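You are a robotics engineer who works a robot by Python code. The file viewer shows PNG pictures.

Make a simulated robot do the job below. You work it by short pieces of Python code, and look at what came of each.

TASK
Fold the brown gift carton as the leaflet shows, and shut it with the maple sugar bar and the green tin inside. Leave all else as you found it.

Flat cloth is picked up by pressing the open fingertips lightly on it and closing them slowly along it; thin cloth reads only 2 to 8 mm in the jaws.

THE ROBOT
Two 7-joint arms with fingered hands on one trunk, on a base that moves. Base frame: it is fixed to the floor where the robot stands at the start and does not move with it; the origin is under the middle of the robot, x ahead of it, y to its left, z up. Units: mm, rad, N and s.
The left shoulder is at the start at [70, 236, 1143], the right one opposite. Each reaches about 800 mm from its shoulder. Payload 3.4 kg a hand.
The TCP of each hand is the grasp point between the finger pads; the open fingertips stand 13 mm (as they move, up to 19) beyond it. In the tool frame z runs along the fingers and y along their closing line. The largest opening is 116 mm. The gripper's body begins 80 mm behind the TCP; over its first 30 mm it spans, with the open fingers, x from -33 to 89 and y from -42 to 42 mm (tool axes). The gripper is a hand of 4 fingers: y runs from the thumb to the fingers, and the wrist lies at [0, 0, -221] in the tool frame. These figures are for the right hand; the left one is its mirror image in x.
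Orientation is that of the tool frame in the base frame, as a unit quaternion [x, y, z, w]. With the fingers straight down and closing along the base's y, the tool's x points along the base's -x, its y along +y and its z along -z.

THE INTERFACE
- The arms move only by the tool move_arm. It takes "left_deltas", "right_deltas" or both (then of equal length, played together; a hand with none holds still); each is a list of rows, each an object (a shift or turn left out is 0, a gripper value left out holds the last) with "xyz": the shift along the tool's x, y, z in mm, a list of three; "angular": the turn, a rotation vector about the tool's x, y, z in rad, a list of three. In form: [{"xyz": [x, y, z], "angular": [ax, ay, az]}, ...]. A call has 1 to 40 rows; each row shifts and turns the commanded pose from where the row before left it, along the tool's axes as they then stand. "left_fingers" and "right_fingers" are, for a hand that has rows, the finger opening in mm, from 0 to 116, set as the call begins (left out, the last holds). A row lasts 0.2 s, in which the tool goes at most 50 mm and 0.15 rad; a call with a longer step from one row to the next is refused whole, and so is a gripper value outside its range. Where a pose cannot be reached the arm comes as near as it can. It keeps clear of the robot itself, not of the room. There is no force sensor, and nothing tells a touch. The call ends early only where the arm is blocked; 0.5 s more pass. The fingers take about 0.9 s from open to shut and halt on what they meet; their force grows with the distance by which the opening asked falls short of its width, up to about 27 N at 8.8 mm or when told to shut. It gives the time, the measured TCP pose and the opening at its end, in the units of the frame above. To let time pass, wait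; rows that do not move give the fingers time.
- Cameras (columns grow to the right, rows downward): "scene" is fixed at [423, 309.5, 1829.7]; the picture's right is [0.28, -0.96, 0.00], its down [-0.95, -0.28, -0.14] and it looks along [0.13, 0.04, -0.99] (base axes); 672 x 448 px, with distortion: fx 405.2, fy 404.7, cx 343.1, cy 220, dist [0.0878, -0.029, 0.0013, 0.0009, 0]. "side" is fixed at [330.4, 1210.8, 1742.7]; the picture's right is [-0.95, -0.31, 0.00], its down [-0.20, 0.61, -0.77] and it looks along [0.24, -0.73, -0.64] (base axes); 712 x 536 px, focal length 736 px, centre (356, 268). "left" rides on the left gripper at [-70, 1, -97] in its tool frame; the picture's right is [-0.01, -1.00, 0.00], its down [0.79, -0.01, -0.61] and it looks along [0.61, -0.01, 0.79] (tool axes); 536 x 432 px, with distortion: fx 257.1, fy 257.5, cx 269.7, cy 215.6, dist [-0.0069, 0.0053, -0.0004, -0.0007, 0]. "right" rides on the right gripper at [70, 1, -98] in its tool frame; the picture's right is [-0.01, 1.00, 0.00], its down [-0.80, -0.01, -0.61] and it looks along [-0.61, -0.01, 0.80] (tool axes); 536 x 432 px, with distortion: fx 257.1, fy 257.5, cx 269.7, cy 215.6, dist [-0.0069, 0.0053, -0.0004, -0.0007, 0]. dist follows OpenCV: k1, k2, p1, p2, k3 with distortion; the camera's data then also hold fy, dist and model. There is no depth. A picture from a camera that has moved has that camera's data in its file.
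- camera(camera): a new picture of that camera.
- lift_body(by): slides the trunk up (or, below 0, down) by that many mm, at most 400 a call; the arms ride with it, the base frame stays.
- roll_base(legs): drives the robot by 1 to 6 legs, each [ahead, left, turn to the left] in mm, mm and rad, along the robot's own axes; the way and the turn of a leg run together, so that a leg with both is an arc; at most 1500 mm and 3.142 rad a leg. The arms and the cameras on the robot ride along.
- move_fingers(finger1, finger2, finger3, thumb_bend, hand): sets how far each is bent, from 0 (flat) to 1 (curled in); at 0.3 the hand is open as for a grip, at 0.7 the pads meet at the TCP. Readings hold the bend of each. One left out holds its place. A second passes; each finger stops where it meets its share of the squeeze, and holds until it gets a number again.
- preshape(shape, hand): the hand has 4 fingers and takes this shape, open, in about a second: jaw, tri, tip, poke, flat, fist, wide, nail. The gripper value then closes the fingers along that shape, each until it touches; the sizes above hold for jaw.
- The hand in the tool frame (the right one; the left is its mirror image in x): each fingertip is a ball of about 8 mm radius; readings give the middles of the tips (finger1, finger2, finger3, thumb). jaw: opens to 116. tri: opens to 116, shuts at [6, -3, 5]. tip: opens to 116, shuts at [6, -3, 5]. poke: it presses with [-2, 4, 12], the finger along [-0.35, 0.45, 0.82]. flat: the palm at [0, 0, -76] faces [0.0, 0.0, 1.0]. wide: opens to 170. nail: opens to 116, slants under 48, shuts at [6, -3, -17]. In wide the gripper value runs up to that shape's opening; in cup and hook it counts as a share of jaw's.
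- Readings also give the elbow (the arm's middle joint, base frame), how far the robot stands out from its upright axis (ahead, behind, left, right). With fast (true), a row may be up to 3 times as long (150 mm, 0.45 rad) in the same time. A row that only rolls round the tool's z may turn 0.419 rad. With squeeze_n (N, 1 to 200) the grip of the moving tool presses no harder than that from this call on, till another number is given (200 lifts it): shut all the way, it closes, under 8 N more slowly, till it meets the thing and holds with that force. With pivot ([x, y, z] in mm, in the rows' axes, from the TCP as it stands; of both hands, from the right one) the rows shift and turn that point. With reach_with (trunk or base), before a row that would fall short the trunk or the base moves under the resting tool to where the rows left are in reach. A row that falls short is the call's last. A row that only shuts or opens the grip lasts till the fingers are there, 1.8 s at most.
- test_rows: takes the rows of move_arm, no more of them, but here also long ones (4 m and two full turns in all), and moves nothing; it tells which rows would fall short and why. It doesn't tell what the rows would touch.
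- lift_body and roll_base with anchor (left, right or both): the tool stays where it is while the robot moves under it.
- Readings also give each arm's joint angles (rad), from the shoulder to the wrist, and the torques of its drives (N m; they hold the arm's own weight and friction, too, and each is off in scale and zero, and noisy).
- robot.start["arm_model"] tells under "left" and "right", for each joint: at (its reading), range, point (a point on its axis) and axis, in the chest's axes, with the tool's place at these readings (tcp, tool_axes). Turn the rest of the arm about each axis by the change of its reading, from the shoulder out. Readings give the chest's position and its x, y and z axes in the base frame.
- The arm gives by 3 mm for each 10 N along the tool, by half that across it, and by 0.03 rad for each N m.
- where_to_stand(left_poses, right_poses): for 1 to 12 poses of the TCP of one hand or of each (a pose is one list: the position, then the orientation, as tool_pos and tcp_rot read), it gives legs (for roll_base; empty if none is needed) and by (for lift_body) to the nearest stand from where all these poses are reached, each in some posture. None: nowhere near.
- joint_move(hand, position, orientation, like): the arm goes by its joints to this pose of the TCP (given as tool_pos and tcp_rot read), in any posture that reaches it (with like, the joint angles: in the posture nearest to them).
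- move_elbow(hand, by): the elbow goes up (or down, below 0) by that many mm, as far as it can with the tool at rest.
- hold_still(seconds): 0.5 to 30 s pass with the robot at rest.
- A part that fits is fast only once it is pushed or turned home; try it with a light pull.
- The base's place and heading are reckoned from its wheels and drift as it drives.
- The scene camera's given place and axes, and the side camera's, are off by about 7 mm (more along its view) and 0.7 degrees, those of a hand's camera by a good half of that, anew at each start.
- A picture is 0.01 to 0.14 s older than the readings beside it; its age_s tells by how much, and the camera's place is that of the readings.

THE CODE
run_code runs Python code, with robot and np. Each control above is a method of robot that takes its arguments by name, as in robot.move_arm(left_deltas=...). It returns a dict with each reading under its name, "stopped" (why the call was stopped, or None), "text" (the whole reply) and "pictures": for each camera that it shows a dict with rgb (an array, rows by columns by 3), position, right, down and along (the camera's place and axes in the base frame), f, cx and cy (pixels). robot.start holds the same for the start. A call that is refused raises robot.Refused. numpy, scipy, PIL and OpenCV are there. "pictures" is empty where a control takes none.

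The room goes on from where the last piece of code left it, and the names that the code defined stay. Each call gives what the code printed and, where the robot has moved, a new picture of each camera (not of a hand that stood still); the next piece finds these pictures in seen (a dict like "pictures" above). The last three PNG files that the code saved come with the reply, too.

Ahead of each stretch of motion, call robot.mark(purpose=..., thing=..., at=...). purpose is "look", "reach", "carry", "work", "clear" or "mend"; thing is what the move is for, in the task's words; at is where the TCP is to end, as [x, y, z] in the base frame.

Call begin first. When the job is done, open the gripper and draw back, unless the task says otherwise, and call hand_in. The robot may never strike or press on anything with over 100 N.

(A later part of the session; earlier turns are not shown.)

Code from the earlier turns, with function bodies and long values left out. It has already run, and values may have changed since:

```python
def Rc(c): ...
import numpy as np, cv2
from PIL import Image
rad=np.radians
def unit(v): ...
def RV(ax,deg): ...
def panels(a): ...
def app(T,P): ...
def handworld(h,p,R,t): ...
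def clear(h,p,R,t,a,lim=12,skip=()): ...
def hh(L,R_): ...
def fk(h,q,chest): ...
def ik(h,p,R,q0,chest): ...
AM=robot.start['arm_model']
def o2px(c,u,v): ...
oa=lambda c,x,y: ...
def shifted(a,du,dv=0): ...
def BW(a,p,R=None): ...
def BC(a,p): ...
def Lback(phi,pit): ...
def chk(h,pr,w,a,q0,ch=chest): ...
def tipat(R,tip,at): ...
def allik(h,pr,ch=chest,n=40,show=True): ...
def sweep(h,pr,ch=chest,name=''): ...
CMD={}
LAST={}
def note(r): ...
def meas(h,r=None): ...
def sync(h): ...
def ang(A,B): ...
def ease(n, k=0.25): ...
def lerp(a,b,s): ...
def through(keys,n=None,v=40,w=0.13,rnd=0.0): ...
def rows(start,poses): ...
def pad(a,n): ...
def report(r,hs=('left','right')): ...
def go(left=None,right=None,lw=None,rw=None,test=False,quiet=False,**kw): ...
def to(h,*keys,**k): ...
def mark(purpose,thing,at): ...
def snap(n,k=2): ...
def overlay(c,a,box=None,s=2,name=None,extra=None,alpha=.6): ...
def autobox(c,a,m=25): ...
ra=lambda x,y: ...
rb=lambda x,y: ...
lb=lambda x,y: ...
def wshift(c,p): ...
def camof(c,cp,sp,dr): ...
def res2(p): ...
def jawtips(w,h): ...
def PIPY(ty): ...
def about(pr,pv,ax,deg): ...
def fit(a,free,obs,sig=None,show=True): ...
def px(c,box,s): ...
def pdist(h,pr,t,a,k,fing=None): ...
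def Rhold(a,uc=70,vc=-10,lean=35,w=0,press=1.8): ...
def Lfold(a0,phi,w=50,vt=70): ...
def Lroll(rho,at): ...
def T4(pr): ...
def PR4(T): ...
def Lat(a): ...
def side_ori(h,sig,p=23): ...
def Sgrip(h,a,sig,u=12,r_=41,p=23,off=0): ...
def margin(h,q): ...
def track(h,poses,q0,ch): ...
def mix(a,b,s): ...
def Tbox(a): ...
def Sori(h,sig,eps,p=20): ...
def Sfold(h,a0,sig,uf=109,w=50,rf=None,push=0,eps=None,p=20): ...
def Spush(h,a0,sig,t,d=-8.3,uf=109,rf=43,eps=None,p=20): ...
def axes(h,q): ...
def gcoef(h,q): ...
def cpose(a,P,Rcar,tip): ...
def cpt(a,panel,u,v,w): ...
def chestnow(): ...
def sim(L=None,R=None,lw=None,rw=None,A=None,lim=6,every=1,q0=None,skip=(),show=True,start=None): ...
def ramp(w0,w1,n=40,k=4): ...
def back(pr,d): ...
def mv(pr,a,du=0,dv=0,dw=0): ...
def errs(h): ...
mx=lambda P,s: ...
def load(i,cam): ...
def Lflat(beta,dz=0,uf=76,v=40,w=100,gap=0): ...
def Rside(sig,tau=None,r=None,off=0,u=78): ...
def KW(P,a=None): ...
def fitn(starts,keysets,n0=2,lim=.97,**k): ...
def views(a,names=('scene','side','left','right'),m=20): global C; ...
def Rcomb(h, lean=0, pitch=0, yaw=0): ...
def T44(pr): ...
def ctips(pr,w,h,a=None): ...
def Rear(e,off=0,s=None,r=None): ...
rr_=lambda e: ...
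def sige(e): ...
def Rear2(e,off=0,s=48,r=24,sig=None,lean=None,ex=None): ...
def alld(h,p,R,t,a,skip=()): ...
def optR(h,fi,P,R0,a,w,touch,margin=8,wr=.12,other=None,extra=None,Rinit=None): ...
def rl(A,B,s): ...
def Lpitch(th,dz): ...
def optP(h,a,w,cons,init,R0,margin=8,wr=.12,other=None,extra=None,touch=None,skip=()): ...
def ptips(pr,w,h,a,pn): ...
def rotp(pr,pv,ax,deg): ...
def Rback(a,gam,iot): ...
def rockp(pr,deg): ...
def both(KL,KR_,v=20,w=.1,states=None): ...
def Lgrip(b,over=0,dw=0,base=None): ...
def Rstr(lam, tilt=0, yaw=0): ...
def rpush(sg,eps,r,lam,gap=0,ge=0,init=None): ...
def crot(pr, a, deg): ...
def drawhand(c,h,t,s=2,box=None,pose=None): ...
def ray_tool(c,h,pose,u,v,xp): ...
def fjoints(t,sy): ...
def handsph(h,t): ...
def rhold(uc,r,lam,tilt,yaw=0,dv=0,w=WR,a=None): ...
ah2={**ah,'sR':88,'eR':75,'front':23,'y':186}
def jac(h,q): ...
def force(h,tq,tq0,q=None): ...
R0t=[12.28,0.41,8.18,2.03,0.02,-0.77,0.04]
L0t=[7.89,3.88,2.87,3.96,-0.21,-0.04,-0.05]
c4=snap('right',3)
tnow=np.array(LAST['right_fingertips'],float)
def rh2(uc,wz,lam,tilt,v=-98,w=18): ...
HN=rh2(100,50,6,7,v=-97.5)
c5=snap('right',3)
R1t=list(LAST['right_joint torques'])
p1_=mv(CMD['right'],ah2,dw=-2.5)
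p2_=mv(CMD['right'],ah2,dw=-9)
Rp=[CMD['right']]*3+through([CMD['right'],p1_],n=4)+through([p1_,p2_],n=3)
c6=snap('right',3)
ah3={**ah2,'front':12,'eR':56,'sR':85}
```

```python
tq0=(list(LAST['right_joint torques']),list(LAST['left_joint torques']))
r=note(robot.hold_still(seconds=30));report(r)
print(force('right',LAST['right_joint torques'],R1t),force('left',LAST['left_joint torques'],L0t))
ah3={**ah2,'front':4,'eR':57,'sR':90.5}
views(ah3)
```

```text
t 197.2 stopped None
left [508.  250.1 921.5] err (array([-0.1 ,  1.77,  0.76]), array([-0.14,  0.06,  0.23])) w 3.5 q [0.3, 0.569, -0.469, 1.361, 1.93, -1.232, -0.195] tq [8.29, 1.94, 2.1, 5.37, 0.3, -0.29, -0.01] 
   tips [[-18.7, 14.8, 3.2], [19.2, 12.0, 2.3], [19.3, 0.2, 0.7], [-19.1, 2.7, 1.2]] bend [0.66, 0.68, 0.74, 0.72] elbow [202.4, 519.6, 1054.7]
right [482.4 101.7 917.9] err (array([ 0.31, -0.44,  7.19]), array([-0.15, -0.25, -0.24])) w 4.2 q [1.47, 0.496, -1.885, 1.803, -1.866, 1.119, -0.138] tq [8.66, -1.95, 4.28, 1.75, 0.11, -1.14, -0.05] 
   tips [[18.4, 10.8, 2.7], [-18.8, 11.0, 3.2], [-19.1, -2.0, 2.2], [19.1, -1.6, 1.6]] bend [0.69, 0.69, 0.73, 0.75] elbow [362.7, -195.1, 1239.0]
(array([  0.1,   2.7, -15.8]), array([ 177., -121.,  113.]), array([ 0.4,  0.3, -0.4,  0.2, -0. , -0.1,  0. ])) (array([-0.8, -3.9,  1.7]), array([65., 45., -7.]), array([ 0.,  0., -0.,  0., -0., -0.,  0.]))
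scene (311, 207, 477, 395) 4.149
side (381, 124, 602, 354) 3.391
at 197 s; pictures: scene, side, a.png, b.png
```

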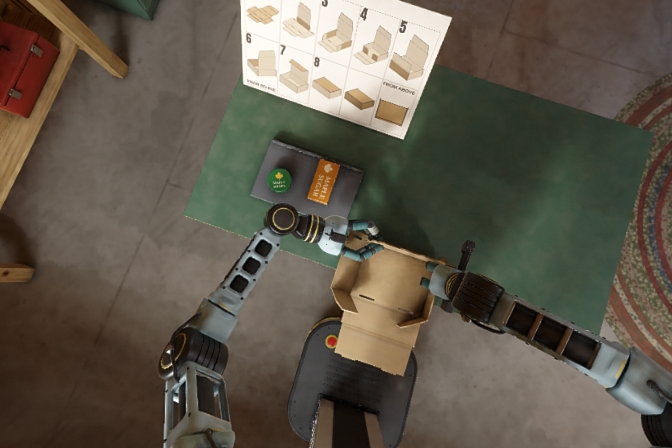

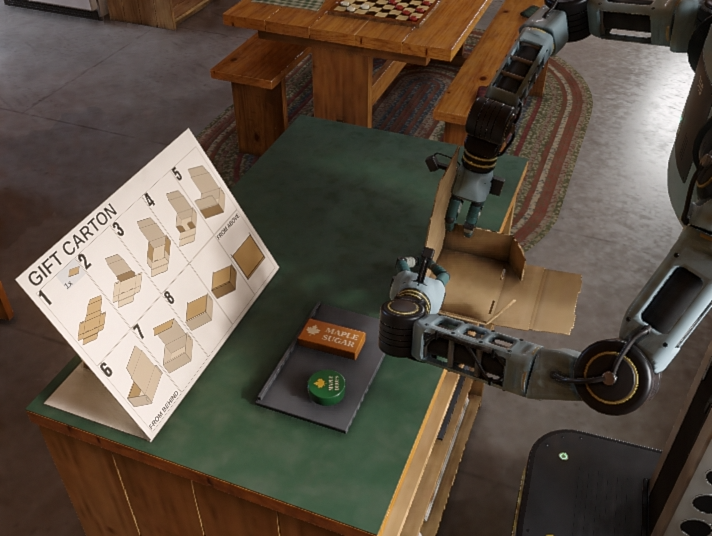

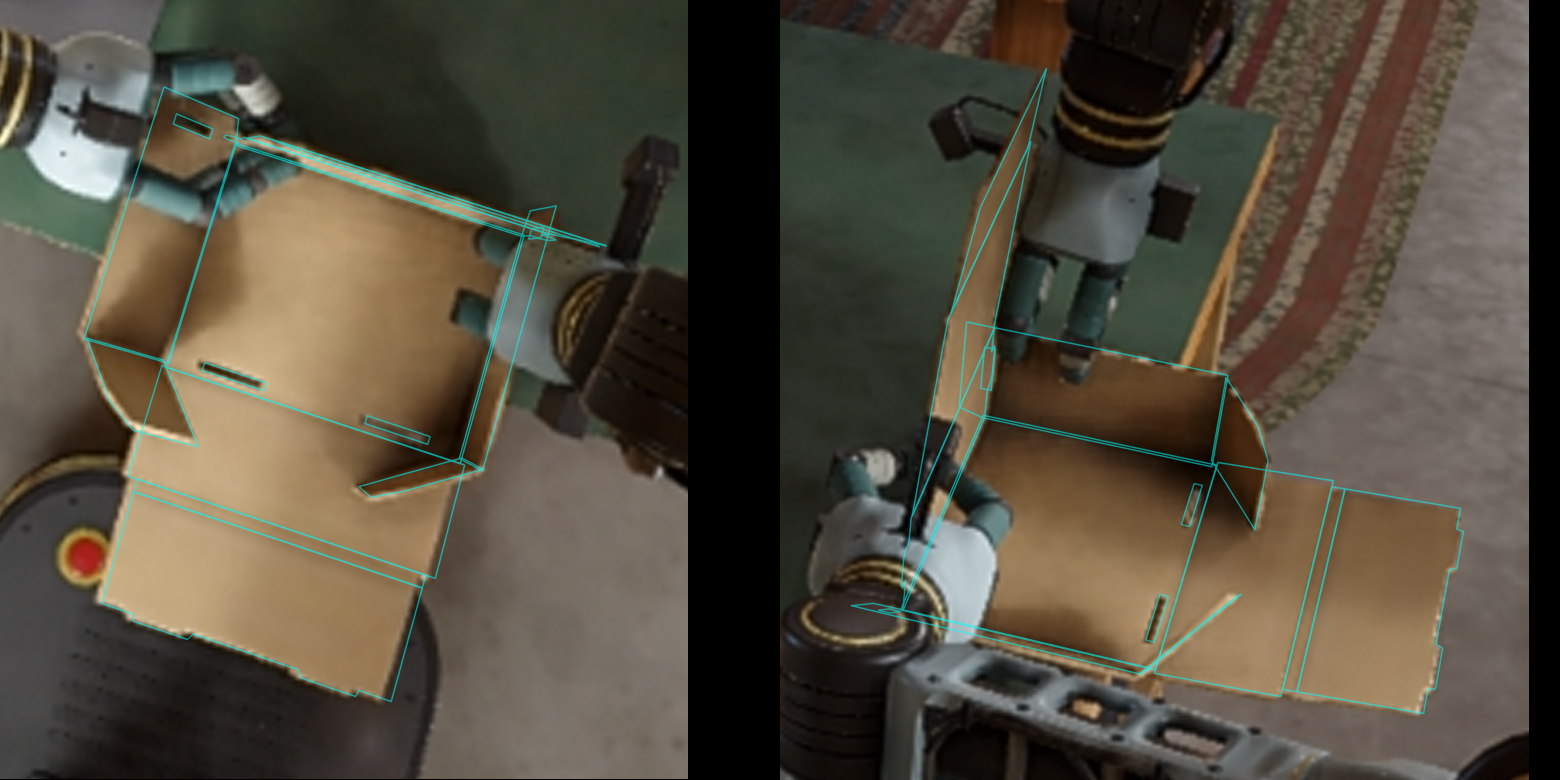

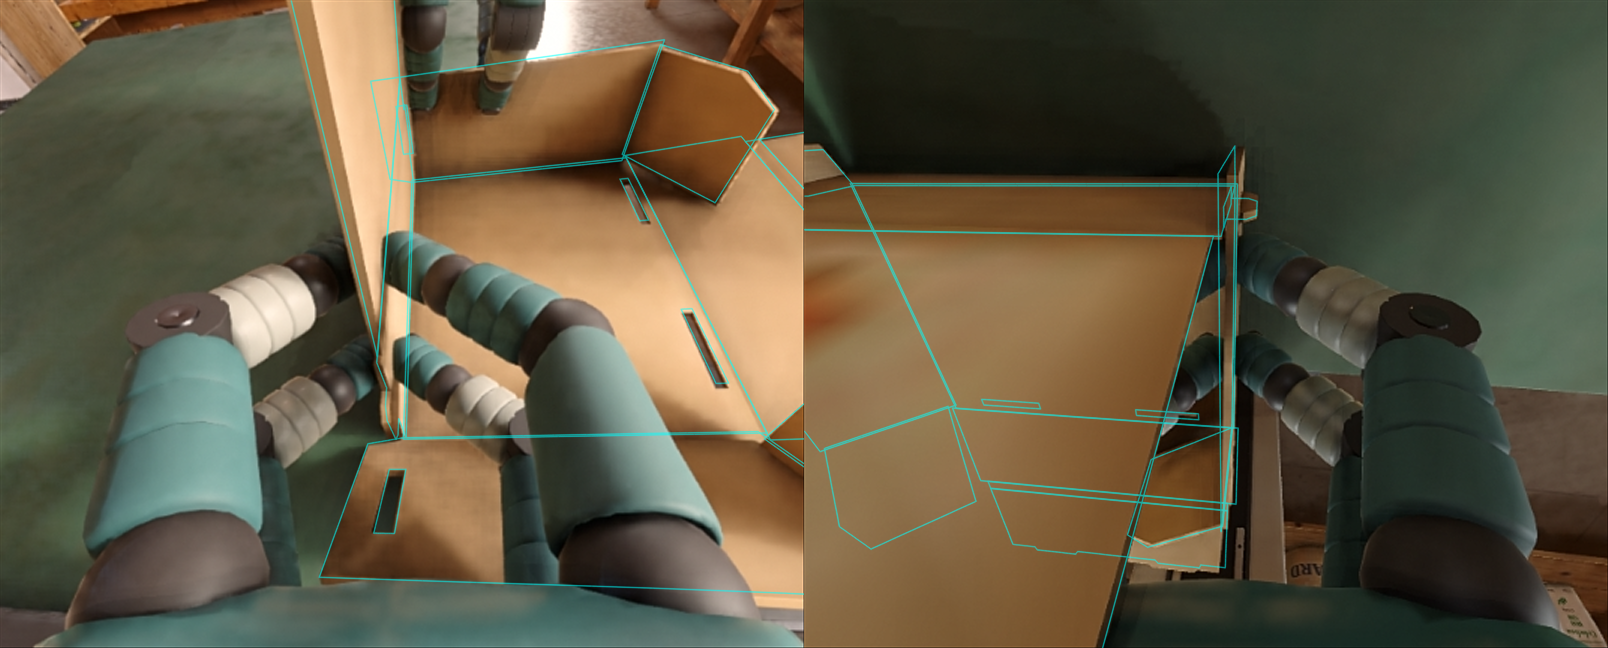

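```python
ah3={**ah2,'front':4,'eR':57,'sR':90.5,'y':187,'yaw':-1.8,'back':89.5,'lid':3}
def Rleft(lean,tilt,yaw=0):
    # left hand, closing along u (+y = +u), camera toward -v/up; lean: body toward +v; tilt: body toward the robot
    R0=np.array([[0,1,0],[1,0,0],[0,0,-1.]]).T
    return RV((0,0,1),yaw)@RV((0,1,0),-tilt)@RV((1,0,0),-lean)@R0
print(Rleft(35,28).round(2))
def edgecontact(pr,W,a):
    S,N=handworld('left',*pr,W);M=np.linalg.inv(Tbox(a)@panels(a)['inner']);best=None
    for f in (2,3):
        s=S[21*f:21*f+14];A=s[:-1];B=s[1:];X=(A[:,None]+(B-A)[:,None]*np.linspace(0,1,5)[None,:,None]).reshape(-1,4)
        q=app(M,X[:,:3]);L=np.where((np.abs(q[:,1])>29)&(np.abs(q[:,1])<66),136.5,133)
        du=np.minimum(0,q[:,0]+L);dz=np.where(q[:,2]<-3,q[:,2]+3,np.maximum(q[:,2],0));d=np.hypot(du,dz)-X[:,3]
        i=d.argmin();n=panels(a)['inner'][:3,:3]@unit([-du[i],0,-dz[i]+1e-9])
        r=(d[i],f,np.linalg.norm(X[i,:3]-s[0,:3]),np.degrees(np.arctan2(n[2],n[0])))
        if best is None or r[0]<best[0]: best=r
    return best
def Epose(a,W,lean,tilt,r=50,ln=45,g=0):
    return cpose(a,cpt(a,'eR',.5-ln,-86-r,-11-g),Rleft(lean,tilt),jawtips(W,'left')[0])
for W in (85,92,100):
  for lean in (25,40):
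    print('W',W,'lean',lean)
    for phi,eps in [(4,57),(8,68),(14,80),(22,88),(32,90)]:
        a={**ah3,'front':phi,'eR':eps};out=[]
        for t in (35,30,25,20,15,10,5,0,-5,-10):
            d,f,s,n=edgecontact(Epose(a,W,lean,t),W,a);out.append('%d:%.0f/f%d/s%.0f/n%.0f'%(t,d,f,s,n))
        print('  ',phi,eps,' '.join(out))
```

```text
[[ 0.3  0.9  0.4]
 [ 0.8  0.  -0.6]
 [-0.5  0.5 -0.7]]
W 85 lean 25
   4 57 35:-10/f2/s44/n86 30:-10/f2/s33/n86 25:-9/f2/s22/n86 20:-8/f2/s12/n86 15:-8/f2/s1/n86 10:-2/f2/s0/n-94 5:7/f2/s0/n-94 0:16/f2/s0/n-88 -5:24/f2/s0/n-87 -10:33/f2/s0/n-87
   8 68 35:-10/f3/s39/n82 30:-10/f2/s44/n82 25:-10/f2/s33/n82 20:-9/f2/s22/n82 15:-8/f2/s12/n82 10:-8/f2/s1/n82 5:-1/f2/s0/n-98 0:7/f2/s0/n-98 -5:16/f2/s0/n-98 -10:24/f2/s0/n-97
   14 80 35:-8/f3/s50/n76 30:-10/f3/s44/n76 25:-10/f2/s48/n76 20:-10/f2/s37/n76 15:-9/f2/s26/n76 10:-9/f2/s17/n-104 5:-8/f2/s6/n76 0:-5/f2/s0/n-104 -5:4/f2/s0/n-104 -10:12/f2/s0/n-104
   22 88 35:8/f3/s50/n68 30:-1/f3/s50/n68 25:-9/f3/s50/n65 20:-10/f3/s42/n68 15:-10/f2/s47/n68 10:-10/f2/s35/n68 5:-9/f2/s24/n68 0:-8/f2/s14/n68 -5:-8/f2/s4/n68 -10:-3/f2/s0/n-112
   32 90 35:28/f3/s50/n58 30:20/f3/s50/n58 25:12/f3/s50/n58 20:4/f3/s50/n53 15:-3/f3/s50/n12 10:-6/f3/s40/n7 5:-9/f2/s48/n-10 0:-10/f2/s39/n-32 -5:-10/f2/s31/n-122 -10:-9/f2/s20/n58
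W 85 lean 40
   4 57 35:-10/f3/s32/n86 30:-10/f2/s50/n86 25:-10/f2/s37/n86 20:-9/f2/s25/n86 15:-8/f2/s14/n86 10:-8/f2/s2/n86 5:-1/f2/s0/n-94 0:7/f2/s0/n-87 -5:16/f2/s0/n-84 -10:25/f2/s0/n-84
   8 68 35:-10/f3/s46/n82 30:-10/f3/s32/n82 25:-10/f2/s50/n82 20:-10/f2/s37/n82 15:-9/f2/s25/n82 10:-8/f2/s14/n82 5:-8/f2/s2/n82 0:-1/f2/s0/n-98 -5:7/f2/s0/n-98 -10:16/f2/s0/n-95
   14 80 35:-3/f3/s50/n76 30:-10/f3/s50/n76 25:-10/f3/s37/n-104 20:-10/f2/s50/n76 15:-10/f2/s42/n76 10:-10/f2/s29/n76 5:-9/f2/s18/n76 0:-8/f2/s6/n76 -5:-4/f2/s0/n-104 -10:4/f2/s0/n-104
   22 88 35:12/f3/s50/n68 30:4/f3/s50/n68 25:-5/f3/s50/n68 20:-10/f3/s50/n68 15:-10/f3/s35/n68 10:-10/f2/s50/n68 5:-10/f2/s40/n68 0:-10/f2/s28/n68 -5:-9/f2/s17/n-112 -10:-8/f2/s4/n68
   32 90 35:31/f3/s50/n58 30:24/f3/s50/n58 25:16/f3/s50/n58 20:8/f3/s50/n58 15:-0/f3/s50/n55 10:-6/f3/s47/n12 5:-8/f3/s36/n-7 0:-9/f3/s24/n58 -5:-10/f2/s47/n58 -10:-10/f2/s35/n58
W 92 lean 25
   4 57 35:-9/f3/s28/n-4 30:-9/f3/s18/n86 25:-9/f2/s22/n-4 20:-8/f2/s11/n59 15:-8/f2/s1/n-4 10:-2/f2/s0/n-56 5:7/f2/s0/n-67 0:17/f2/s0/n-72 -5:26/f2/s0/n-75 -10:35/f2/s0/n-78
   8 68 35:-10/f3/s40/n-8 30:-10/f2/s44/n82 25:-10/f2/s36/n82 20:-9/f2/s25/n82 15:-8/f2/s15/n82 10:-8/f2/s4/n82 5:-3/f2/s0/n-87 0:7/f2/s0/n-82 -5:16/f2/s0/n-83 -10:26/f2/s0/n-85
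   14 80 35:-5/f3/s50/n70 30:-9/f3/s43/n38 25:-10/f2/s50/n76 20:-10/f2/s40/n76 15:-10/f2/s29/n76 10:-9/f2/s18/n76 5:-8/f2/s8/n76 0:-6/f2/s0/n-104 -5:3/f2/s0/n-104 -10:12/f2/s0/n-97
   22 88 35:11/f3/s50/n68 30:2/f3/s50/n68 25:-6/f3/s50/n33 20:-9/f3/s40/n23 15:-10/f2/s50/n68 10:-10/f2/s37/n68 5:-9/f2/s26/n68 0:-9/f2/s17/n68 -5:-8/f2/s6/n68 -10:-5/f2/s0/n-112
   32 90 35:31/f3/s50/n58 30:24/f3/s50/n58 25:15/f3/s50/n58 20:7/f3/s50/n46 15:1/f3/s50/n13 10:-1/f3/s40/n8 5:-5/f2/s48/n-1 0:-7/f3/s22/n-9 -5:-8/f3/s11/n50 -10:-8/f3/s4/n58
W 92 lean 40
   4 57 35:-10/f3/s33/n86 30:-10/f2/s50/n-4 25:-10/f2/s37/n86 20:-9/f2/s25/n-4 15:-7/f2/s12/n21 10:-6/f2/s0/n8 5:-0/f2/s0/n-48 0:9/f2/s0/n-63 -5:18/f2/s0/n-69 -10:28/f2/s0/n-73
   8 68 35:-8/f3/s44/n28 30:-9/f3/s32/n-8 25:-10/f2/s50/n82 20:-10/f2/s40/n82 15:-10/f2/s28/n82 10:-9/f2/s17/n-31 5:-8/f2/s4/n-8 0:-2/f2/s0/n-71 -5:8/f2/s0/n-76 -10:18/f2/s0/n-80
   14 80 35:-0/f3/s50/n76 30:-9/f3/s50/n76 25:-10/f3/s42/n-14 20:-9/f3/s26/n76 15:-10/f2/s44/n76 10:-10/f2/s32/n76 5:-9/f2/s21/n76 0:-8/f2/s8/n76 -5:-6/f2/s0/n-104 -10:4/f2/s0/n-95
   22 88 35:15/f3/s50/n68 30:7/f3/s50/n68 25:-2/f3/s50/n68 20:-9/f3/s48/n-10 15:-10/f3/s37/n-22 10:-9/f2/s50/n68 5:-10/f2/s43/n68 0:-10/f2/s31/n68 -5:-9/f2/s18/n68 -10:-8/f2/s6/n68
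   32 90 35:34/f3/s50/n58 30:27/f3/s50/n58 25:19/f3/s50/n58 20:11/f3/s50/n58 15:3/f3/s50/n44 10:-2/f3/s48/n3 5:-4/f3/s36/n1 0:-5/f2/s50/n53 -5:-8/f3/s13/n27 -10:-8/f3/s4/n58
W 100 lean 25
   4 57 35:-4/f2/s44/n24 30:-4/f3/s18/n15 25:-4/f3/s6/n22 20:-3/f3/s0/n-4 15:-0/f2/s1/n12 10:4/f2/s0/n-18 5:11/f2/s0/n-44 0:20/f2/s0/n-56 -5:30/f2/s0/n-64 -10:39/f2/s0/n-69
   8 68 35:-6/f3/s40/n32 30:-7/f2/s46/n16 25:-7/f3/s18/n24 20:-7/f3/s7/n28 15:-5/f3/s0/n-8 10:-3/f2/s2/n7 5:1/f2/s0/n-28 0:10/f2/s0/n-55 -5:19/f2/s0/n-66 -10:28/f2/s0/n-72
   14 80 35:-2/f3/s50/n57 30:-5/f3/s44/n20 25:-9/f2/s50/n49 20:-9/f2/s40/n-14 15:-9/f2/s29/n-14 10:-8/f3/s4/n76 5:-6/f2/s7/n-4 0:-4/f2/s0/n-14 -5:4/f2/s0/n-65 -10:14/f2/s0/n-76
   22 88 35:14/f3/s50/n68 30:5/f3/s50/n67 25:-2/f3/s50/n30 20:-4/f3/s42/n10 15:-8/f2/s48/n-2 10:-8/f3/s21/n17 5:-8/f3/s10/n68 0:-8/f3/s0/n-22 -5:-5/f2/s4/n-5 -10:-2/f2/s0/n-38
   32 90 35:35/f3/s50/n58 30:27/f3/s50/n58 25:19/f3/s50/n58 20:11/f3/s50/n42 15:5/f3/s50/n14 10:3/f3/s43/n-2 5:-1/f2/s50/n-5 0:-2/f3/s24/n-12 -5:-1/f3/s12/n-8 -10:-1/f3/s1/n-13
W 100 lean 40
   4 57 35:-5/f3/s33/n28 30:-7/f2/s50/n27 25:-6/f2/s39/n7 20:-3/f2/s26/n6 15:-0/f2/s13/n12 10:2/f2/s1/n6 5:6/f2/s0/n-21 0:14/f2/s0/n-44 -5:23/f2/s0/n-55 -10:32/f2/s0/n-63
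   8 68 35:-4/f3/s46/n24 30:-5/f3/s33/n17 25:-9/f2/s50/n67 20:-8/f2/s39/n13 15:-6/f2/s26/n5 10:-3/f2/s13/n7 5:-1/f2/s1/n4 0:4/f2/s0/n-31 -5:12/f2/s0/n-54 -10:21/f2/s0/n-65
   14 80 35:3/f3/s50/n76 30:-6/f3/s50/n43 25:-7/f3/s40/n2 20:-7/f3/s26/n8 15:-10/f2/s47/n76 10:-10/f2/s32/n76 5:-7/f2/s20/n-13 0:-5/f2/s6/n-5 -5:-1/f2/s0/n-25 -10:7/f2/s0/n-63
   22 88 35:18/f3/s50/n68 30:10/f3/s50/n68 25:1/f3/s50/n68 20:-6/f3/s50/n2 15:-6/f3/s36/n6 10:-7/f2/s50/n68 5:-10/f2/s43/n-22 0:-8/f2/s29/n-13 -5:-5/f2/s17/n-18 -10:-3/f2/s4/n-13
   32 90 35:37/f3/s50/n58 30:30/f3/s50/n58 25:23/f3/s50/n58 20:14/f3/s50/n57 15:6/f3/s50/n38 10:2/f3/s50/n1 5:1/f3/s39/n-8 0:-2/f2/s50/n33 -5:-4/f2/s46/n-18 -10:-2/f2/s33/n-20
at 197 s; pictures: none, as the robot has not moved
```

```python
TA=np.array([[-19,93,-13],[19,93,-13],[19,-18,5],[-19,-18,5]],float)
def hookpose(a,T,lean,tilt,vE=-41,gap=0,s=10,yaw=0):
    """pose with the front fingers touching the inner's free edge, contact s mm up the lower finger"""
    R=Rleft(lean,tilt,yaw);dip,pip,_=fjoints(T[2],-1);ax=unit(dip-T[2]);Q=T[2]+ax*s
    axw=R@ax;n=unit([axw[2],0,-axw[0]]);E=cpt(a,'inner',-133,0,-3)
    P=E-n*(8.4+gap);P[1]=vE+(R@(Q-T[0]))[1]
    return cpose(a,P,R,Q),np.degrees(np.arctan2(n[2],n[0]))
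for lean in (30,40):
  for phi,tilt in [(4,20),(4,14),(4,8),(14,8),(14,2),(14,-4),(25,-4),(25,-10),(35,-10)]:
    a={**ah3,'front':phi};pr,n=hookpose(a,TA,lean,tilt,s=6);t=app(np.linalg.inv(Tbox(a))@T44(pr),TA)
    print(lean,phi,tilt,'n %.0f'%n,t.round(0).tolist(),np.round(edgecontact(pr,TA,a),0))
pr,n=hookpose(ah3,TA,35,12,gap=18,s=6)
L1=mv(CMD['left'],ah3,dv=22,dw=10);L2=mv(CMD['left'],ah3,du=-4,dv=52,dw=38)
LA=mv(pr,ah3,dw=45)
L3=lerp(L2,LA,.45);L3=(KW([10,95,135],ah3),L3[1])
Lp=to('left',L1,L2,L3,LA,v=40,rnd=.5)
sim(L=Lp+[pr],lw=[30]*len(Lp)+[TA],rw=tnow,A=ah3,lim=14);go(left=Lp+through([LA,pr],n=2),test=True);
```

```text
30 4 20 n 60 [[-40.0, -41.0, 67.0], [-33.0, -8.0, 49.0], [-132.0, -17.0, -4.0], [-139.0, -50.0, 14.0]] [ -3.   3.   0. -60.]
30 4 14 n 54 [[-34.0, -41.0, 57.0], [-29.0, -8.0, 38.0], [-133.0, -17.0, -4.0], [-138.0, -50.0, 15.0]] [ -3.   3.   0. -71.]
30 4 8 n 48 [[-29.0, -41.0, 46.0], [-27.0, -8.0, 27.0], [-134.0, -17.0, -4.0], [-137.0, -50.0, 15.0]] [ -2.   3.   0. -81.]
30 14 8 n 48 [[-26.0, -41.0, 69.0], [-23.0, -8.0, 50.0], [-131.0, -17.0, 19.0], [-134.0, -50.0, 38.0]] [ -3.   3.   0. -74.]
30 14 2 n 42 [[-22.0, -41.0, 57.0], [-22.0, -8.0, 38.0], [-132.0, -17.0, 19.0], [-133.0, -50.0, 38.0]] [ -2.   3.   0. -85.]
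30 14 -4 n 36 [[-20.0, -41.0, 46.0], [-21.0, -8.0, 27.0], [-133.0, -17.0, 19.0], [-132.0, -50.0, 38.0]] [ -2.   3.   0. -95.]
30 25 -4 n 36 [[-12.0, -41.0, 70.0], [-13.0, -8.0, 51.0], [-125.0, -17.0, 43.0], [-124.0, -50.0, 62.0]] [ -3.   3.   0. -87.]
30 25 -10 n 30 [[-11.0, -41.0, 58.0], [-14.0, -8.0, 40.0], [-126.0, -17.0, 44.0], [-123.0, -50.0, 62.0]] [ -2.   3.   0. -97.]
30 35 -10 n 30 [[0.0, -41.0, 78.0], [-3.0, -8.0, 60.0], [-115.0, -17.0, 64.0], [-112.0, -50.0, 82.0]] [ -3.   3.   0. -89.]
40 4 20 n 64 [[-41.0, -41.0, 70.0], [-32.0, -12.0, 47.0], [-132.0, -23.0, -4.0], [-140.0, -53.0, 19.0]] [ 0.  2.  6. 61.]
40 4 14 n 58 [[-35.0, -41.0, 60.0], [-29.0, -12.0, 37.0], [-133.0, -23.0, -4.0], [-139.0, -53.0, 20.0]] [ 0.  2.  6. 55.]
40 4 8 n 52 [[-29.0, -41.0, 50.0], [-26.0, -12.0, 25.0], [-134.0, -23.0, -4.0], [-137.0, -53.0, 21.0]] [ 0.  2.  6. 49.]
40 14 8 n 52 [[-26.0, -41.0, 72.0], [-23.0, -12.0, 48.0], [-131.0, -23.0, 19.0], [-134.0, -53.0, 43.0]] [ 0.  2.  6. 49.]
40 14 2 n 46 [[-22.0, -41.0, 61.0], [-21.0, -12.0, 37.0], [-132.0, -23.0, 19.0], [-133.0, -53.0, 44.0]] [ 0.  2.  6. 43.]
40 14 -4 n 40 [[-19.0, -41.0, 50.0], [-21.0, -12.0, 25.0], [-133.0, -23.0, 19.0], [-131.0, -53.0, 44.0]] [ 0.  2.  6. 37.]
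40 25 -4 n 40 [[-11.0, -41.0, 74.0], [-13.0, -12.0, 49.0], [-125.0, -23.0, 43.0], [-123.0, -53.0, 68.0]] [ 0.  2.  6. 37.]
40 25 -10 n 34 [[-10.0, -41.0, 62.0], [-14.0, -12.0, 38.0], [-126.0, -23.0, 44.0], [-121.0, -53.0, 68.0]] [ 0.  2.  6. 31.]
40 35 -10 n 34 [[1.0, -41.0, 82.0], [-3.0, -12.0, 58.0], [-115.0, -23.0, 64.0], [-110.0, -53.0, 88.0]] [ 0.  2.  6. 31.]
 0 L q[0.3 0.6 -0.5 1.3 1.9 -1.3 -0.2] ['back:f2t 6.3(out)', 'lid:f1t 2.0(out)', 'sL:f3p 3.9(in)']
 1 L q[0.3 0.6 -0.4 1.4 2.0 -1.3 -0.2] ['back:f2t 10.4(out)', 'lid:f1t 1.9(out)', 'sL:f3m 11.8(in)']
 2 L q[0.2 0.7 -0.4 1.5 2.0 -1.3 -0.1] ['lid:f1t 12.1(in)']
 3 L q[0.1 0.9 -0.3 1.8 1.9 -1.2 0.0] []
 4 L q[-0.1 1.0 -0.3 2.0 1.9 -1.0 0.2] []
 5 L q[-0.2 1.1 -0.2 2.2 1.7 -0.9 0.3] []
 6 L q[-0.2 1.1 -0.3 2.3 1.5 -0.9 0.5] []
 7 L q[-0.2 1.0 -0.4 2.4 1.2 -0.9 0.6] []
 8 L q[-0.3 0.9 -0.5 2.5 0.9 -1.0 0.8] []
 9 L q[-0.3 0.8 -0.7 2.5 0.6 -1.1 0.9] []
10 L q[-0.3 0.7 -0.7 2.5 0.5 -1.1 0.9] []
11 L q[-0.3 0.7 -0.8 2.5 0.4 -1.1 0.9] []
12 L q[-0.3 0.7 -0.8 2.4 0.4 -1.0 0.9] ['front:f2t 8.6(in)', 'inner:f4t 4.6(out)', 'eR:f1t 3.4(out)']
14 rows: every row is in reach
left fingertips at the last pose, as now bent (base frame): [[266.0, 141.0, 874.0], [268.0, 172.0, 853.0], [256.0, 173.0, 851.0], [253.0, 142.0, 873.0]]
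at 197 s; pictures: scene, side
```

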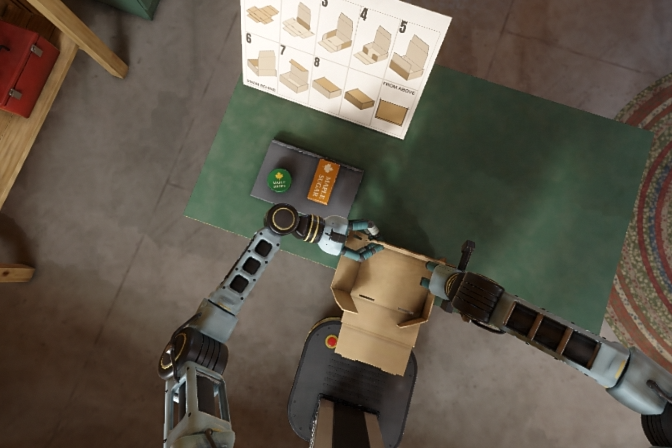

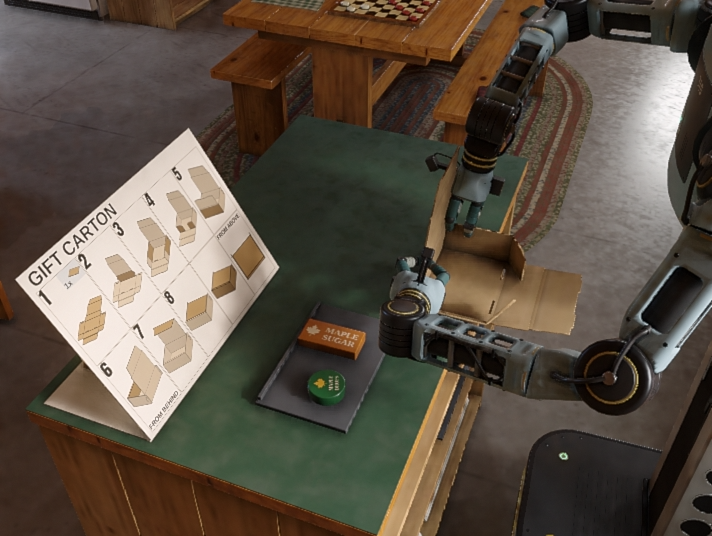

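```python
open('lib9.py','w').write('''
def earang(a,side='L',e0=53):
    # ear angle forced by the front flap
    for e in np.arange(e0,93,.5):
        b={**a,'e'+side:e};sg=1 if side=='L' else -1
        q=app(np.linalg.inv(panels(b)['front']),np.array([cpt(b,'e'+side,-58.5,sg*90,-3),cpt(b,'e'+side,-58.5,sg*138,-3)]))
        if q[:,2].min()>0: return e
    return 92
def dstate(phi,sg,th=0,base=None):
    a={**(base or ah3),'front':phi,'sL':sg,'ridge':th/2,'inner':th/2};a['eL']=earang(a);a['eR']=earang(a,'R',57);return a
def ddpose(a,uH,rH,s,vP,pitch,W=None,gH=0,gP=0):
    H=cpt(a,'sL',uH,86+rH,-11-gH);P=cpt(a,'inner',-72-s,vP,-11-gP);D=np.linalg.norm(H-P)
    y=(H-P)/D;z0=np.array([0,-np.cos(rad(pitch)),-np.sin(rad(pitch))]);z=unit(z0-y*(z0@y));R=np.stack([np.cross(y,z),y,z],1)
    W=min(116,D-16) if W is None else W
    return cpose(a,H,R,jawtips(W,'left')[0]),W,D-16
def ddopt(a,W,uH,rH,s,vP,pitch,gH=0,gP=0,wts=(.5,.3,.3,.3),**k):
    pr,_,_=ddpose(a,uH,rH,s,vP,pitch,W,gH,gP)
    cons=[(0,'sL',np.array([uH,86+rH,-11-gH]),np.array([wts[0],wts[1],4])),(3,'inner',np.array([-72-s,vP,-11-gP]),np.array([wts[2],wts[3],4]))]
    return optP('left',a,W,cons,pr,Tbox(a)[:3,:3].T@pr[1],**k)
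''')
exec(open('lib9.py').read())
ST=[(30,36,0,14,58,40,68,10),(32,50,0,12,57,40,68,10),(45,57,0,12,55,40,68,10),(60,68,0,12,52,38,68,12),(75,80,0,12,50,36,68,15),(88,90.5,0,12,48,34,68,20),(90,90.5,30,12,45,36,68,25),(90,90.5,60,10,41,40,66,28),(90,90.5,90,8,35,44,62,35),(90,90.5,120,6,32,46,56,42)]
PS=[];WS=[];AS=[]
for phi,sg,th,*r_ in ST:
    a=dstate(phi,sg,th);pr,W,D=ddpose(a,*r_);PS.append(pr);WS.append(W);AS.append(a)
    print(phi,sg,th,'eL',a['eL'],'W %.0f'%D,'z',(Tbox(a)[:3,:3].T@pr[1][:,2]).round(2),ctips(pr,W,'left',a))
sim(L=PS,lw=WS,rw=tnow,A=AS,lim=7,q0={'left':np.array([-.1,.6,-.3,1.9,1.8,-1.3,-.2]),'right':np.array(LAST['right_joint angles'])})
print(np.array(AM['left']['range']))
```

```text
30 36 0 eL 53.0 W 122 z [ 0.5 -0.8 -0.3] [[14.0, 139.0, 25.0], [4.0, 145.0, -11.0], [-108.0, 77.0, 8.0], [-98.0, 71.0, 45.0]]
32 50 0 eL 53.0 W 113 z [ 0.5 -0.9 -0.2] [[12.0, 130.0, 36.0], [4.0, 137.0, -0.0], [-108.0, 74.0, 12.0], [-101.0, 68.0, 49.0]]
45 57 0 eL 60.0 W 102 z [ 0.4 -0.9 -0.3] [[12.0, 124.0, 40.0], [-2.0, 130.0, 5.0], [-101.0, 74.0, 35.0], [-87.0, 68.0, 70.0]]
60 68 0 eL 76.5 W 84 z [ 0.3 -0.9 -0.4] [[12.0, 115.0, 43.0], [-10.0, 121.0, 13.0], [-86.0, 75.0, 57.0], [-65.0, 68.0, 88.0]]
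75 80 0 eL 87.0 W 66 z [ 0.2 -0.9 -0.5] [[12.0, 105.0, 47.0], [-17.0, 111.0, 23.0], [-68.0, 74.0, 75.0], [-39.0, 68.0, 99.0]]
88 90.5 0 eL 90.5 W 52 z [ 0.  -0.9 -0.4] [[12.0, 96.0, 47.0], [-23.0, 101.0, 32.0], [-50.0, 73.0, 88.0], [-16.0, 68.0, 103.0]]
90 90.5 30 eL 90.5 W 51 z [-0.  -0.9 -0.4] [[12.0, 96.0, 44.0], [-26.0, 96.0, 43.0], [-29.0, 69.0, 103.0], [9.0, 68.0, 105.0]]
90 90.5 60 eL 90.5 W 51 z [ 0.  -0.9 -0.5] [[10.0, 96.0, 40.0], [-26.0, 90.0, 51.0], [-5.0, 60.0, 107.0], [31.0, 66.0, 97.0]]
90 90.5 90 eL 90.5 W 51 z [-0.  -0.8 -0.6] [[8.0, 96.0, 34.0], [-23.0, 83.0, 52.0], [16.0, 49.0, 95.0], [47.0, 62.0, 77.0]]
90 90.5 120 eL 90.5 W 46 z [-0.2 -0.6 -0.8] [[6.0, 96.0, 31.0], [-20.0, 77.0, 51.0], [22.0, 38.0, 71.0], [49.0, 56.0, 51.0]]
 0 L q[-0.7 0.4 0.1 1.9 1.9 -1.0 -0.1] ['sL:f1t 1.0(out)', 'eL:f1d 3.9(out)', 'inner:f4d -2.2(out)']
 1 L q[-0.7 0.4 0.1 1.9 1.9 -1.0 -0.1] ['sL:f1t 1.0(out)', 'eL:f1d 5.4(out)', 'inner:f4m -0.8(out)']
 2 L q[-0.7 0.5 0.1 2.0 1.8 -1.0 0.2] ['sL:f1t 1.0(out)', 'eL:f1t 6.2(in)', 'inner:f4m 0.9(out)']
 3 L q[-0.6 0.6 0.0 2.1 1.7 -1.0 0.6] ['sL:f1t 1.0(out)', 'eL:f1t 6.2(in)', 'inner:f4t 1.0(out)']
 4 L q[-0.5 0.7 -0.0 2.1 1.7 -1.1 0.9] ['sL:f1t 1.0(out)', 'eL:f1t 6.2(in)', 'inner:f4t 1.0(out)']
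 5 L q[-0.3 0.8 -0.1 2.0 1.8 -1.2 1.2] ['sL:f1t 1.0(out)', 'eL:f1t 6.2(in)', 'inner:f4t 1.0(out)']
 6 L q[-0.2 0.8 -0.2 1.9 1.8 -1.2 1.6] ['sL:f1t 1.0(out)', 'eL:f1t 6.2(in)', 'front:f1t 6.7(in)', 'inner:f4t 1.0(out)']
 7 L q[-0.1 0.8 -0.3 1.9 1.8 -1.2 2.0] ['sL:f1t 1.0(out)', 'eL:f1t 4.8(in)', 'front:f1t 5.0(in)', 'inner:f4t 1.0(out)']
 8 L q[0.0 0.8 -0.4 2.0 1.6 -1.2 2.5] ['sL:f1t 1.0(out)', 'eL:f1t 3.5(in)', 'front:f1t 3.3(in)', 'inner:f4t 1.0(out)']
 9 L q[0.1 0.4 -0.3 1.9 1.1 -1.8 2.8] ['sL:f1t 1.0(out)', 'eL:f1t 2.4(in)', 'front:f1t 1.8(in)', 'inner:f4t 1.0(out)']
[[-1.2  3. ]
 [-0.4  2.6]
 [-2.6  2.6]
 [ 0.   2.5]
 [-2.9  2.9]
 [-2.   2. ]
 [-3.   3. ]]
at 197 s; pictures: none, as the robot has not moved
```

```python
pr,n=hookpose(ah3,TA,46,13,s=6)
LA=mv(pr,ah3,du=-17,dw=48)
L1=mv(CMD['left'],ah3,dv=22,dw=10);L2=mv(CMD['left'],ah3,du=-4,dv=54,dw=38)
L3=lerp(L2,LA,.45);L3=(KW([10,100,128],ah3),L3[1])
Lp=[mv(CMD['left'],ah3,dw=2)];Lp+=through([Lp[0],L1,L2,L3,LA],v=42,rnd=.5)
sim(L=Lp,lw=28,rw=tnow,A=ah3,lim=14)
r=go(left=Lp,test=True)
if 'every row' in r['text']:
    mark('reach','right ear and front wall of the carton',LA[0])
    go(left=Lp,lw=28)
    print(force('right',LAST['right_joint torques'],R1t),LAST['chest position'])
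    views(ah3)
```

```text
0 L q[0.3 0.6 -0.5 1.3 1.9 -1.2 -0.2] ['back:f2t 5.3(out)', 'lid:f1t 0.9(out)', 'sL:f3p 4.8(in)']
 1 L q[0.3 0.6 -0.5 1.3 1.9 -1.3 -0.2] ['back:f2t 5.2(out)', 'lid:f1t 1.1(out)', 'sL:f3p 4.9(in)']
 2 L q[0.3 0.6 -0.4 1.4 2.0 -1.3 -0.2] ['back:f2t 13.8(out)', 'lid:f1t 3.8(out)']
 3 L q[0.2 0.8 -0.4 1.6 2.0 -1.3 -0.1] []
 4 L q[0.0 0.9 -0.3 1.9 2.0 -1.1 -0.0] []
 5 L q[-0.2 1.0 -0.2 2.1 1.9 -1.0 0.1] []
 6 L q[-0.3 1.1 -0.2 2.2 1.8 -0.9 0.2] []
 7 L q[-0.3 1.0 -0.3 2.3 1.5 -0.8 0.3] []
 8 L q[-0.4 1.0 -0.4 2.4 1.2 -0.8 0.5] []
 9 L q[-0.4 0.9 -0.5 2.5 0.9 -0.9 0.6] []
10 L q[-0.5 0.8 -0.6 2.5 0.7 -0.9 0.7] []
11 L q[-0.5 0.7 -0.6 2.5 0.6 -0.9 0.7] []
12 rows: every row is in reach
left fingertips at the last pose, as now bent (base frame): [[258.0, 138.0, 942.0], [262.0, 166.0, 916.0], [250.0, 167.0, 913.0], [245.0, 140.0, 941.0]]
t 200.6 stopped None
left [248.  153.  927.2] err (array([ 0.29, -1.14, -0.98]), array([-0.24,  0.05, -0.06])) w 27.6 q [-0.396, 0.808, -0.712, 2.508, 0.604, -0.888, 0.782] tq [1.88, 2.5, 1.25, 6.85, 0.32, 0.39, 0.04] 
   tips [[-18.8, 22.1, 5.3], [19.6, 21.8, 3.6], [18.7, -22.5, 3.6], [-18.4, -21.3, 4.9]] bend [0.6, 0.6, 0.61, 0.61] elbow [50.1, 569.7, 1078.2]
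right [482.5 101.7 917.7] err (array([ 0.41, -0.44,  6.99]), array([ 0.06, -0.28,  0.12])) w 4.2 q [1.47, 0.496, -1.883, 1.799, -1.864, 1.117, -0.145] tq [8.76, -0.97, 3.57, 1.15, 0.08, -0.5, 0.03] 
   tips [[19.3, 10.2, 2.5], [-18.8, 11.0, 3.2], [-19.6, -0.4, 2.3], [19.1, -1.6, 1.6]] bend [0.69, 0.69, 0.74, 0.74] elbow [362.7, -195.1, 1239.0]
(array([  0.1,   0.1, -15.5]), array([127., -83.,  31.]), array([ 0.5,  0.1, -0.5,  0.2,  0. , -0. ,  0. ])) [41.6, 149.2, 1274.0]
scene (310, 207, 477, 395) 4.149
side (381, 123, 602, 354) 3.377
at 201 s; pictures: scene, left, side, a.png, b.png
```

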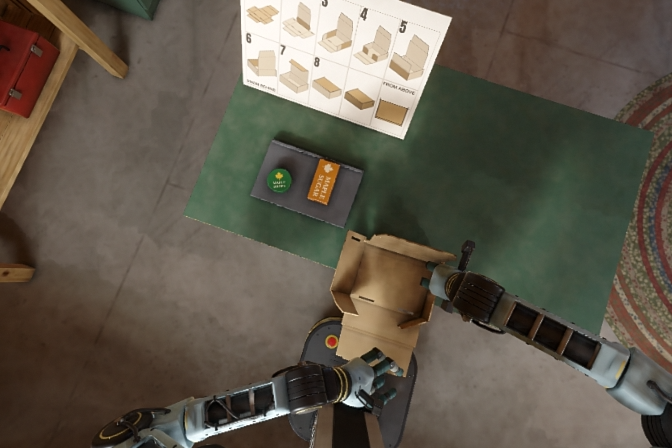

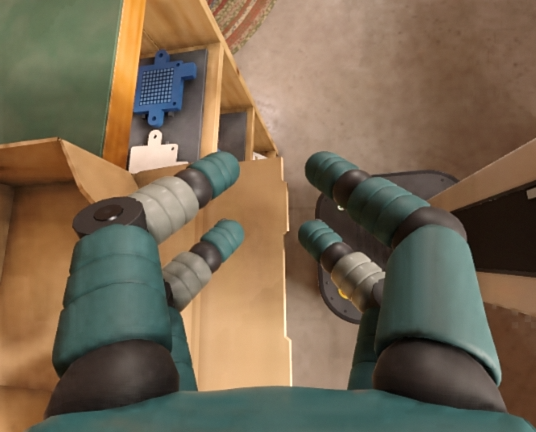

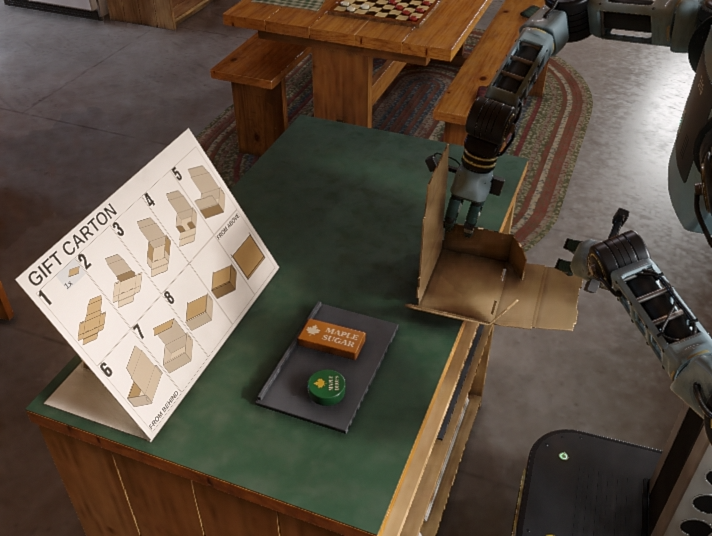

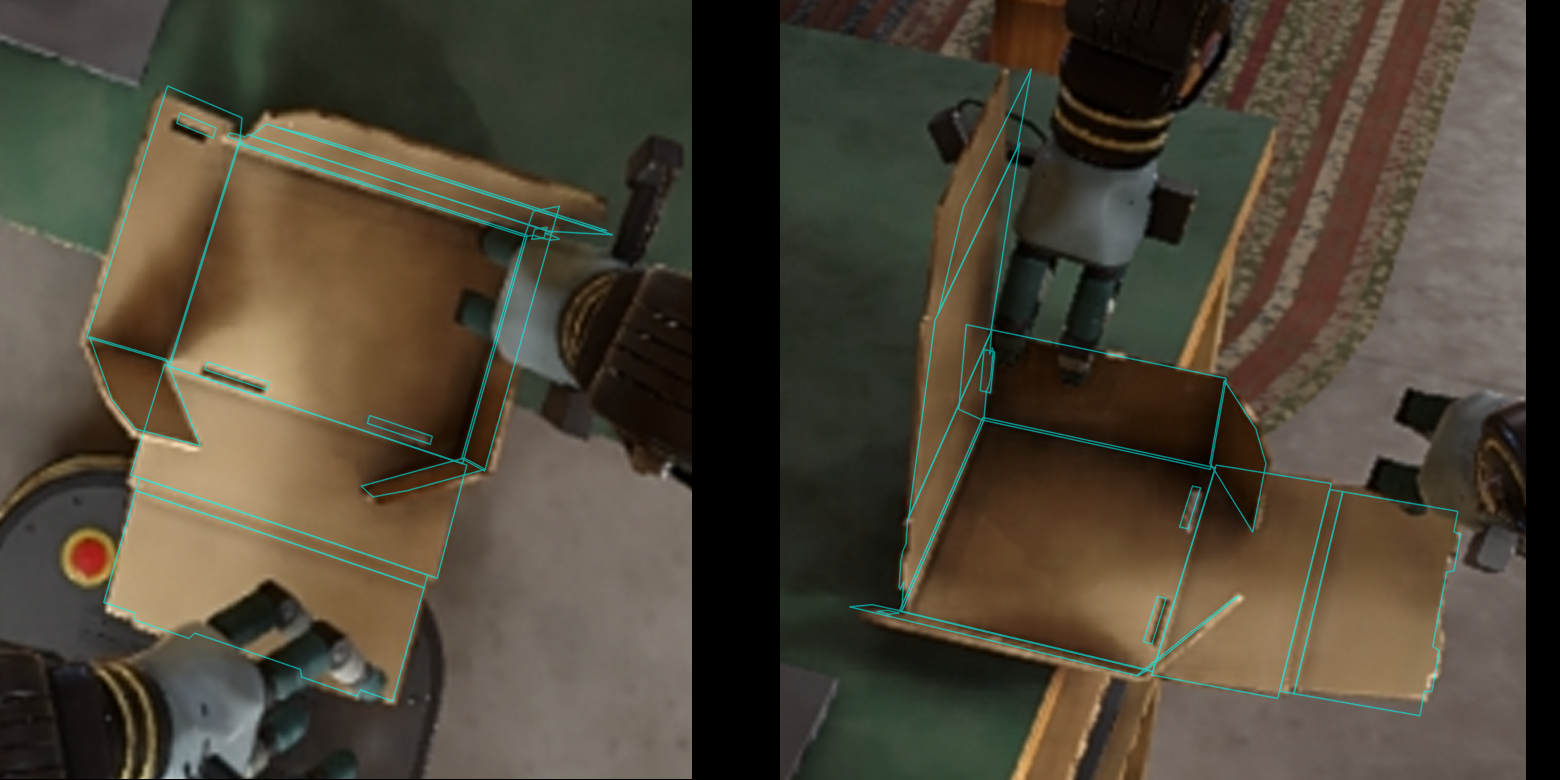

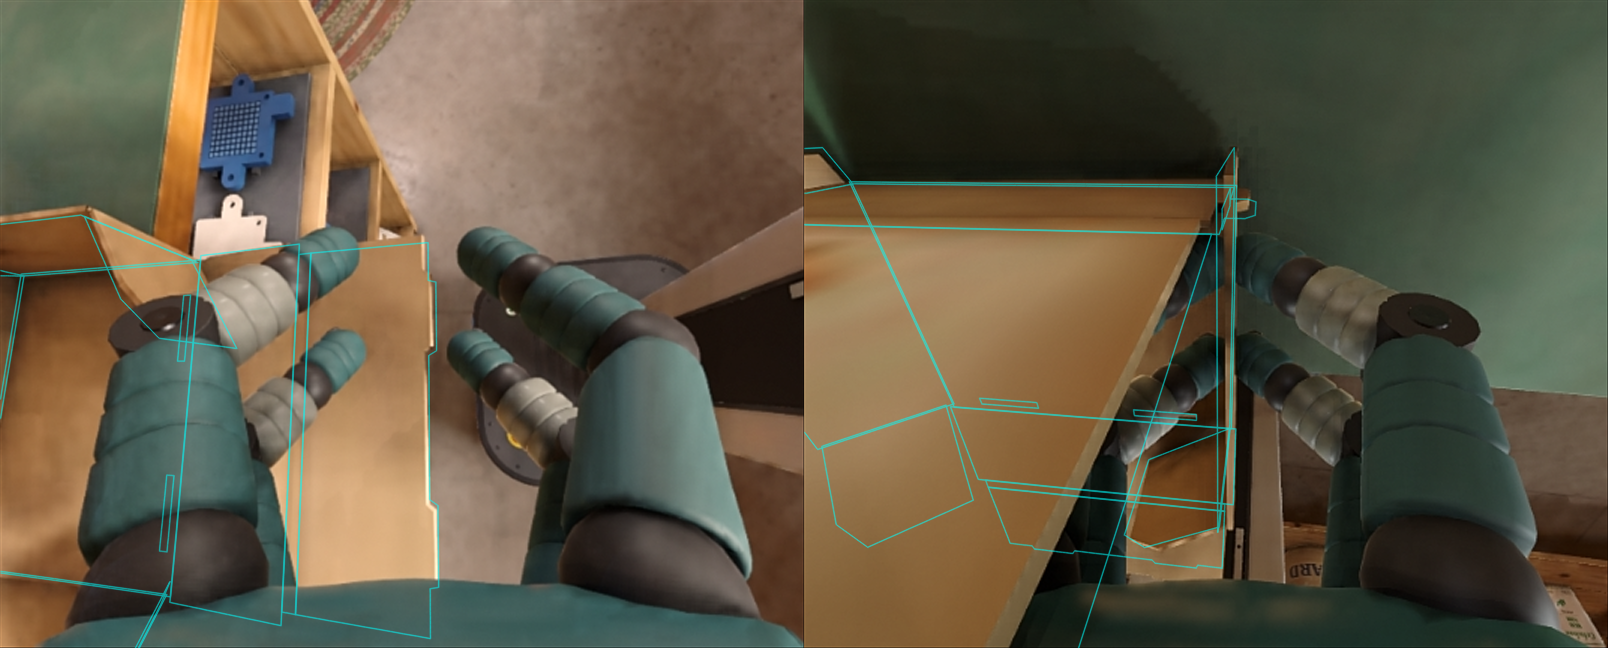

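```python
r=note(robot.move_fingers(finger1=0.0,finger2=0.0,finger3=0.63,thumb_bend=0.63,hand='left'));report(r,('left',))
views(ah3)
```

```text
t 202.1 stopped None
left [248.1 153.2 927.2] err (array([ 0.39, -0.94, -0.98]), array([-0.24,  0.05, -0.06])) w 77.9 q [-0.396, 0.808, -0.712, 2.508, 0.604, -0.888, 0.782] tq [1.59, 1.89, 1.14, 7.02, 0.25, 0.44, 0.06] 
   tips [[-18.2, 74.7, -1.7], [19.4, 75.1, -1.6], [18.8, -17.7, 3.8], [-18.5, -18.2, 5.1]] bend [0.21, 0.21, 0.63, 0.63] elbow [50.1, 569.7, 1078.2]
scene (310, 207, 477, 395) 4.149
side (381, 123, 602, 354) 3.377
at 202 s; pictures: scene, left, side, a.png, b.png
```

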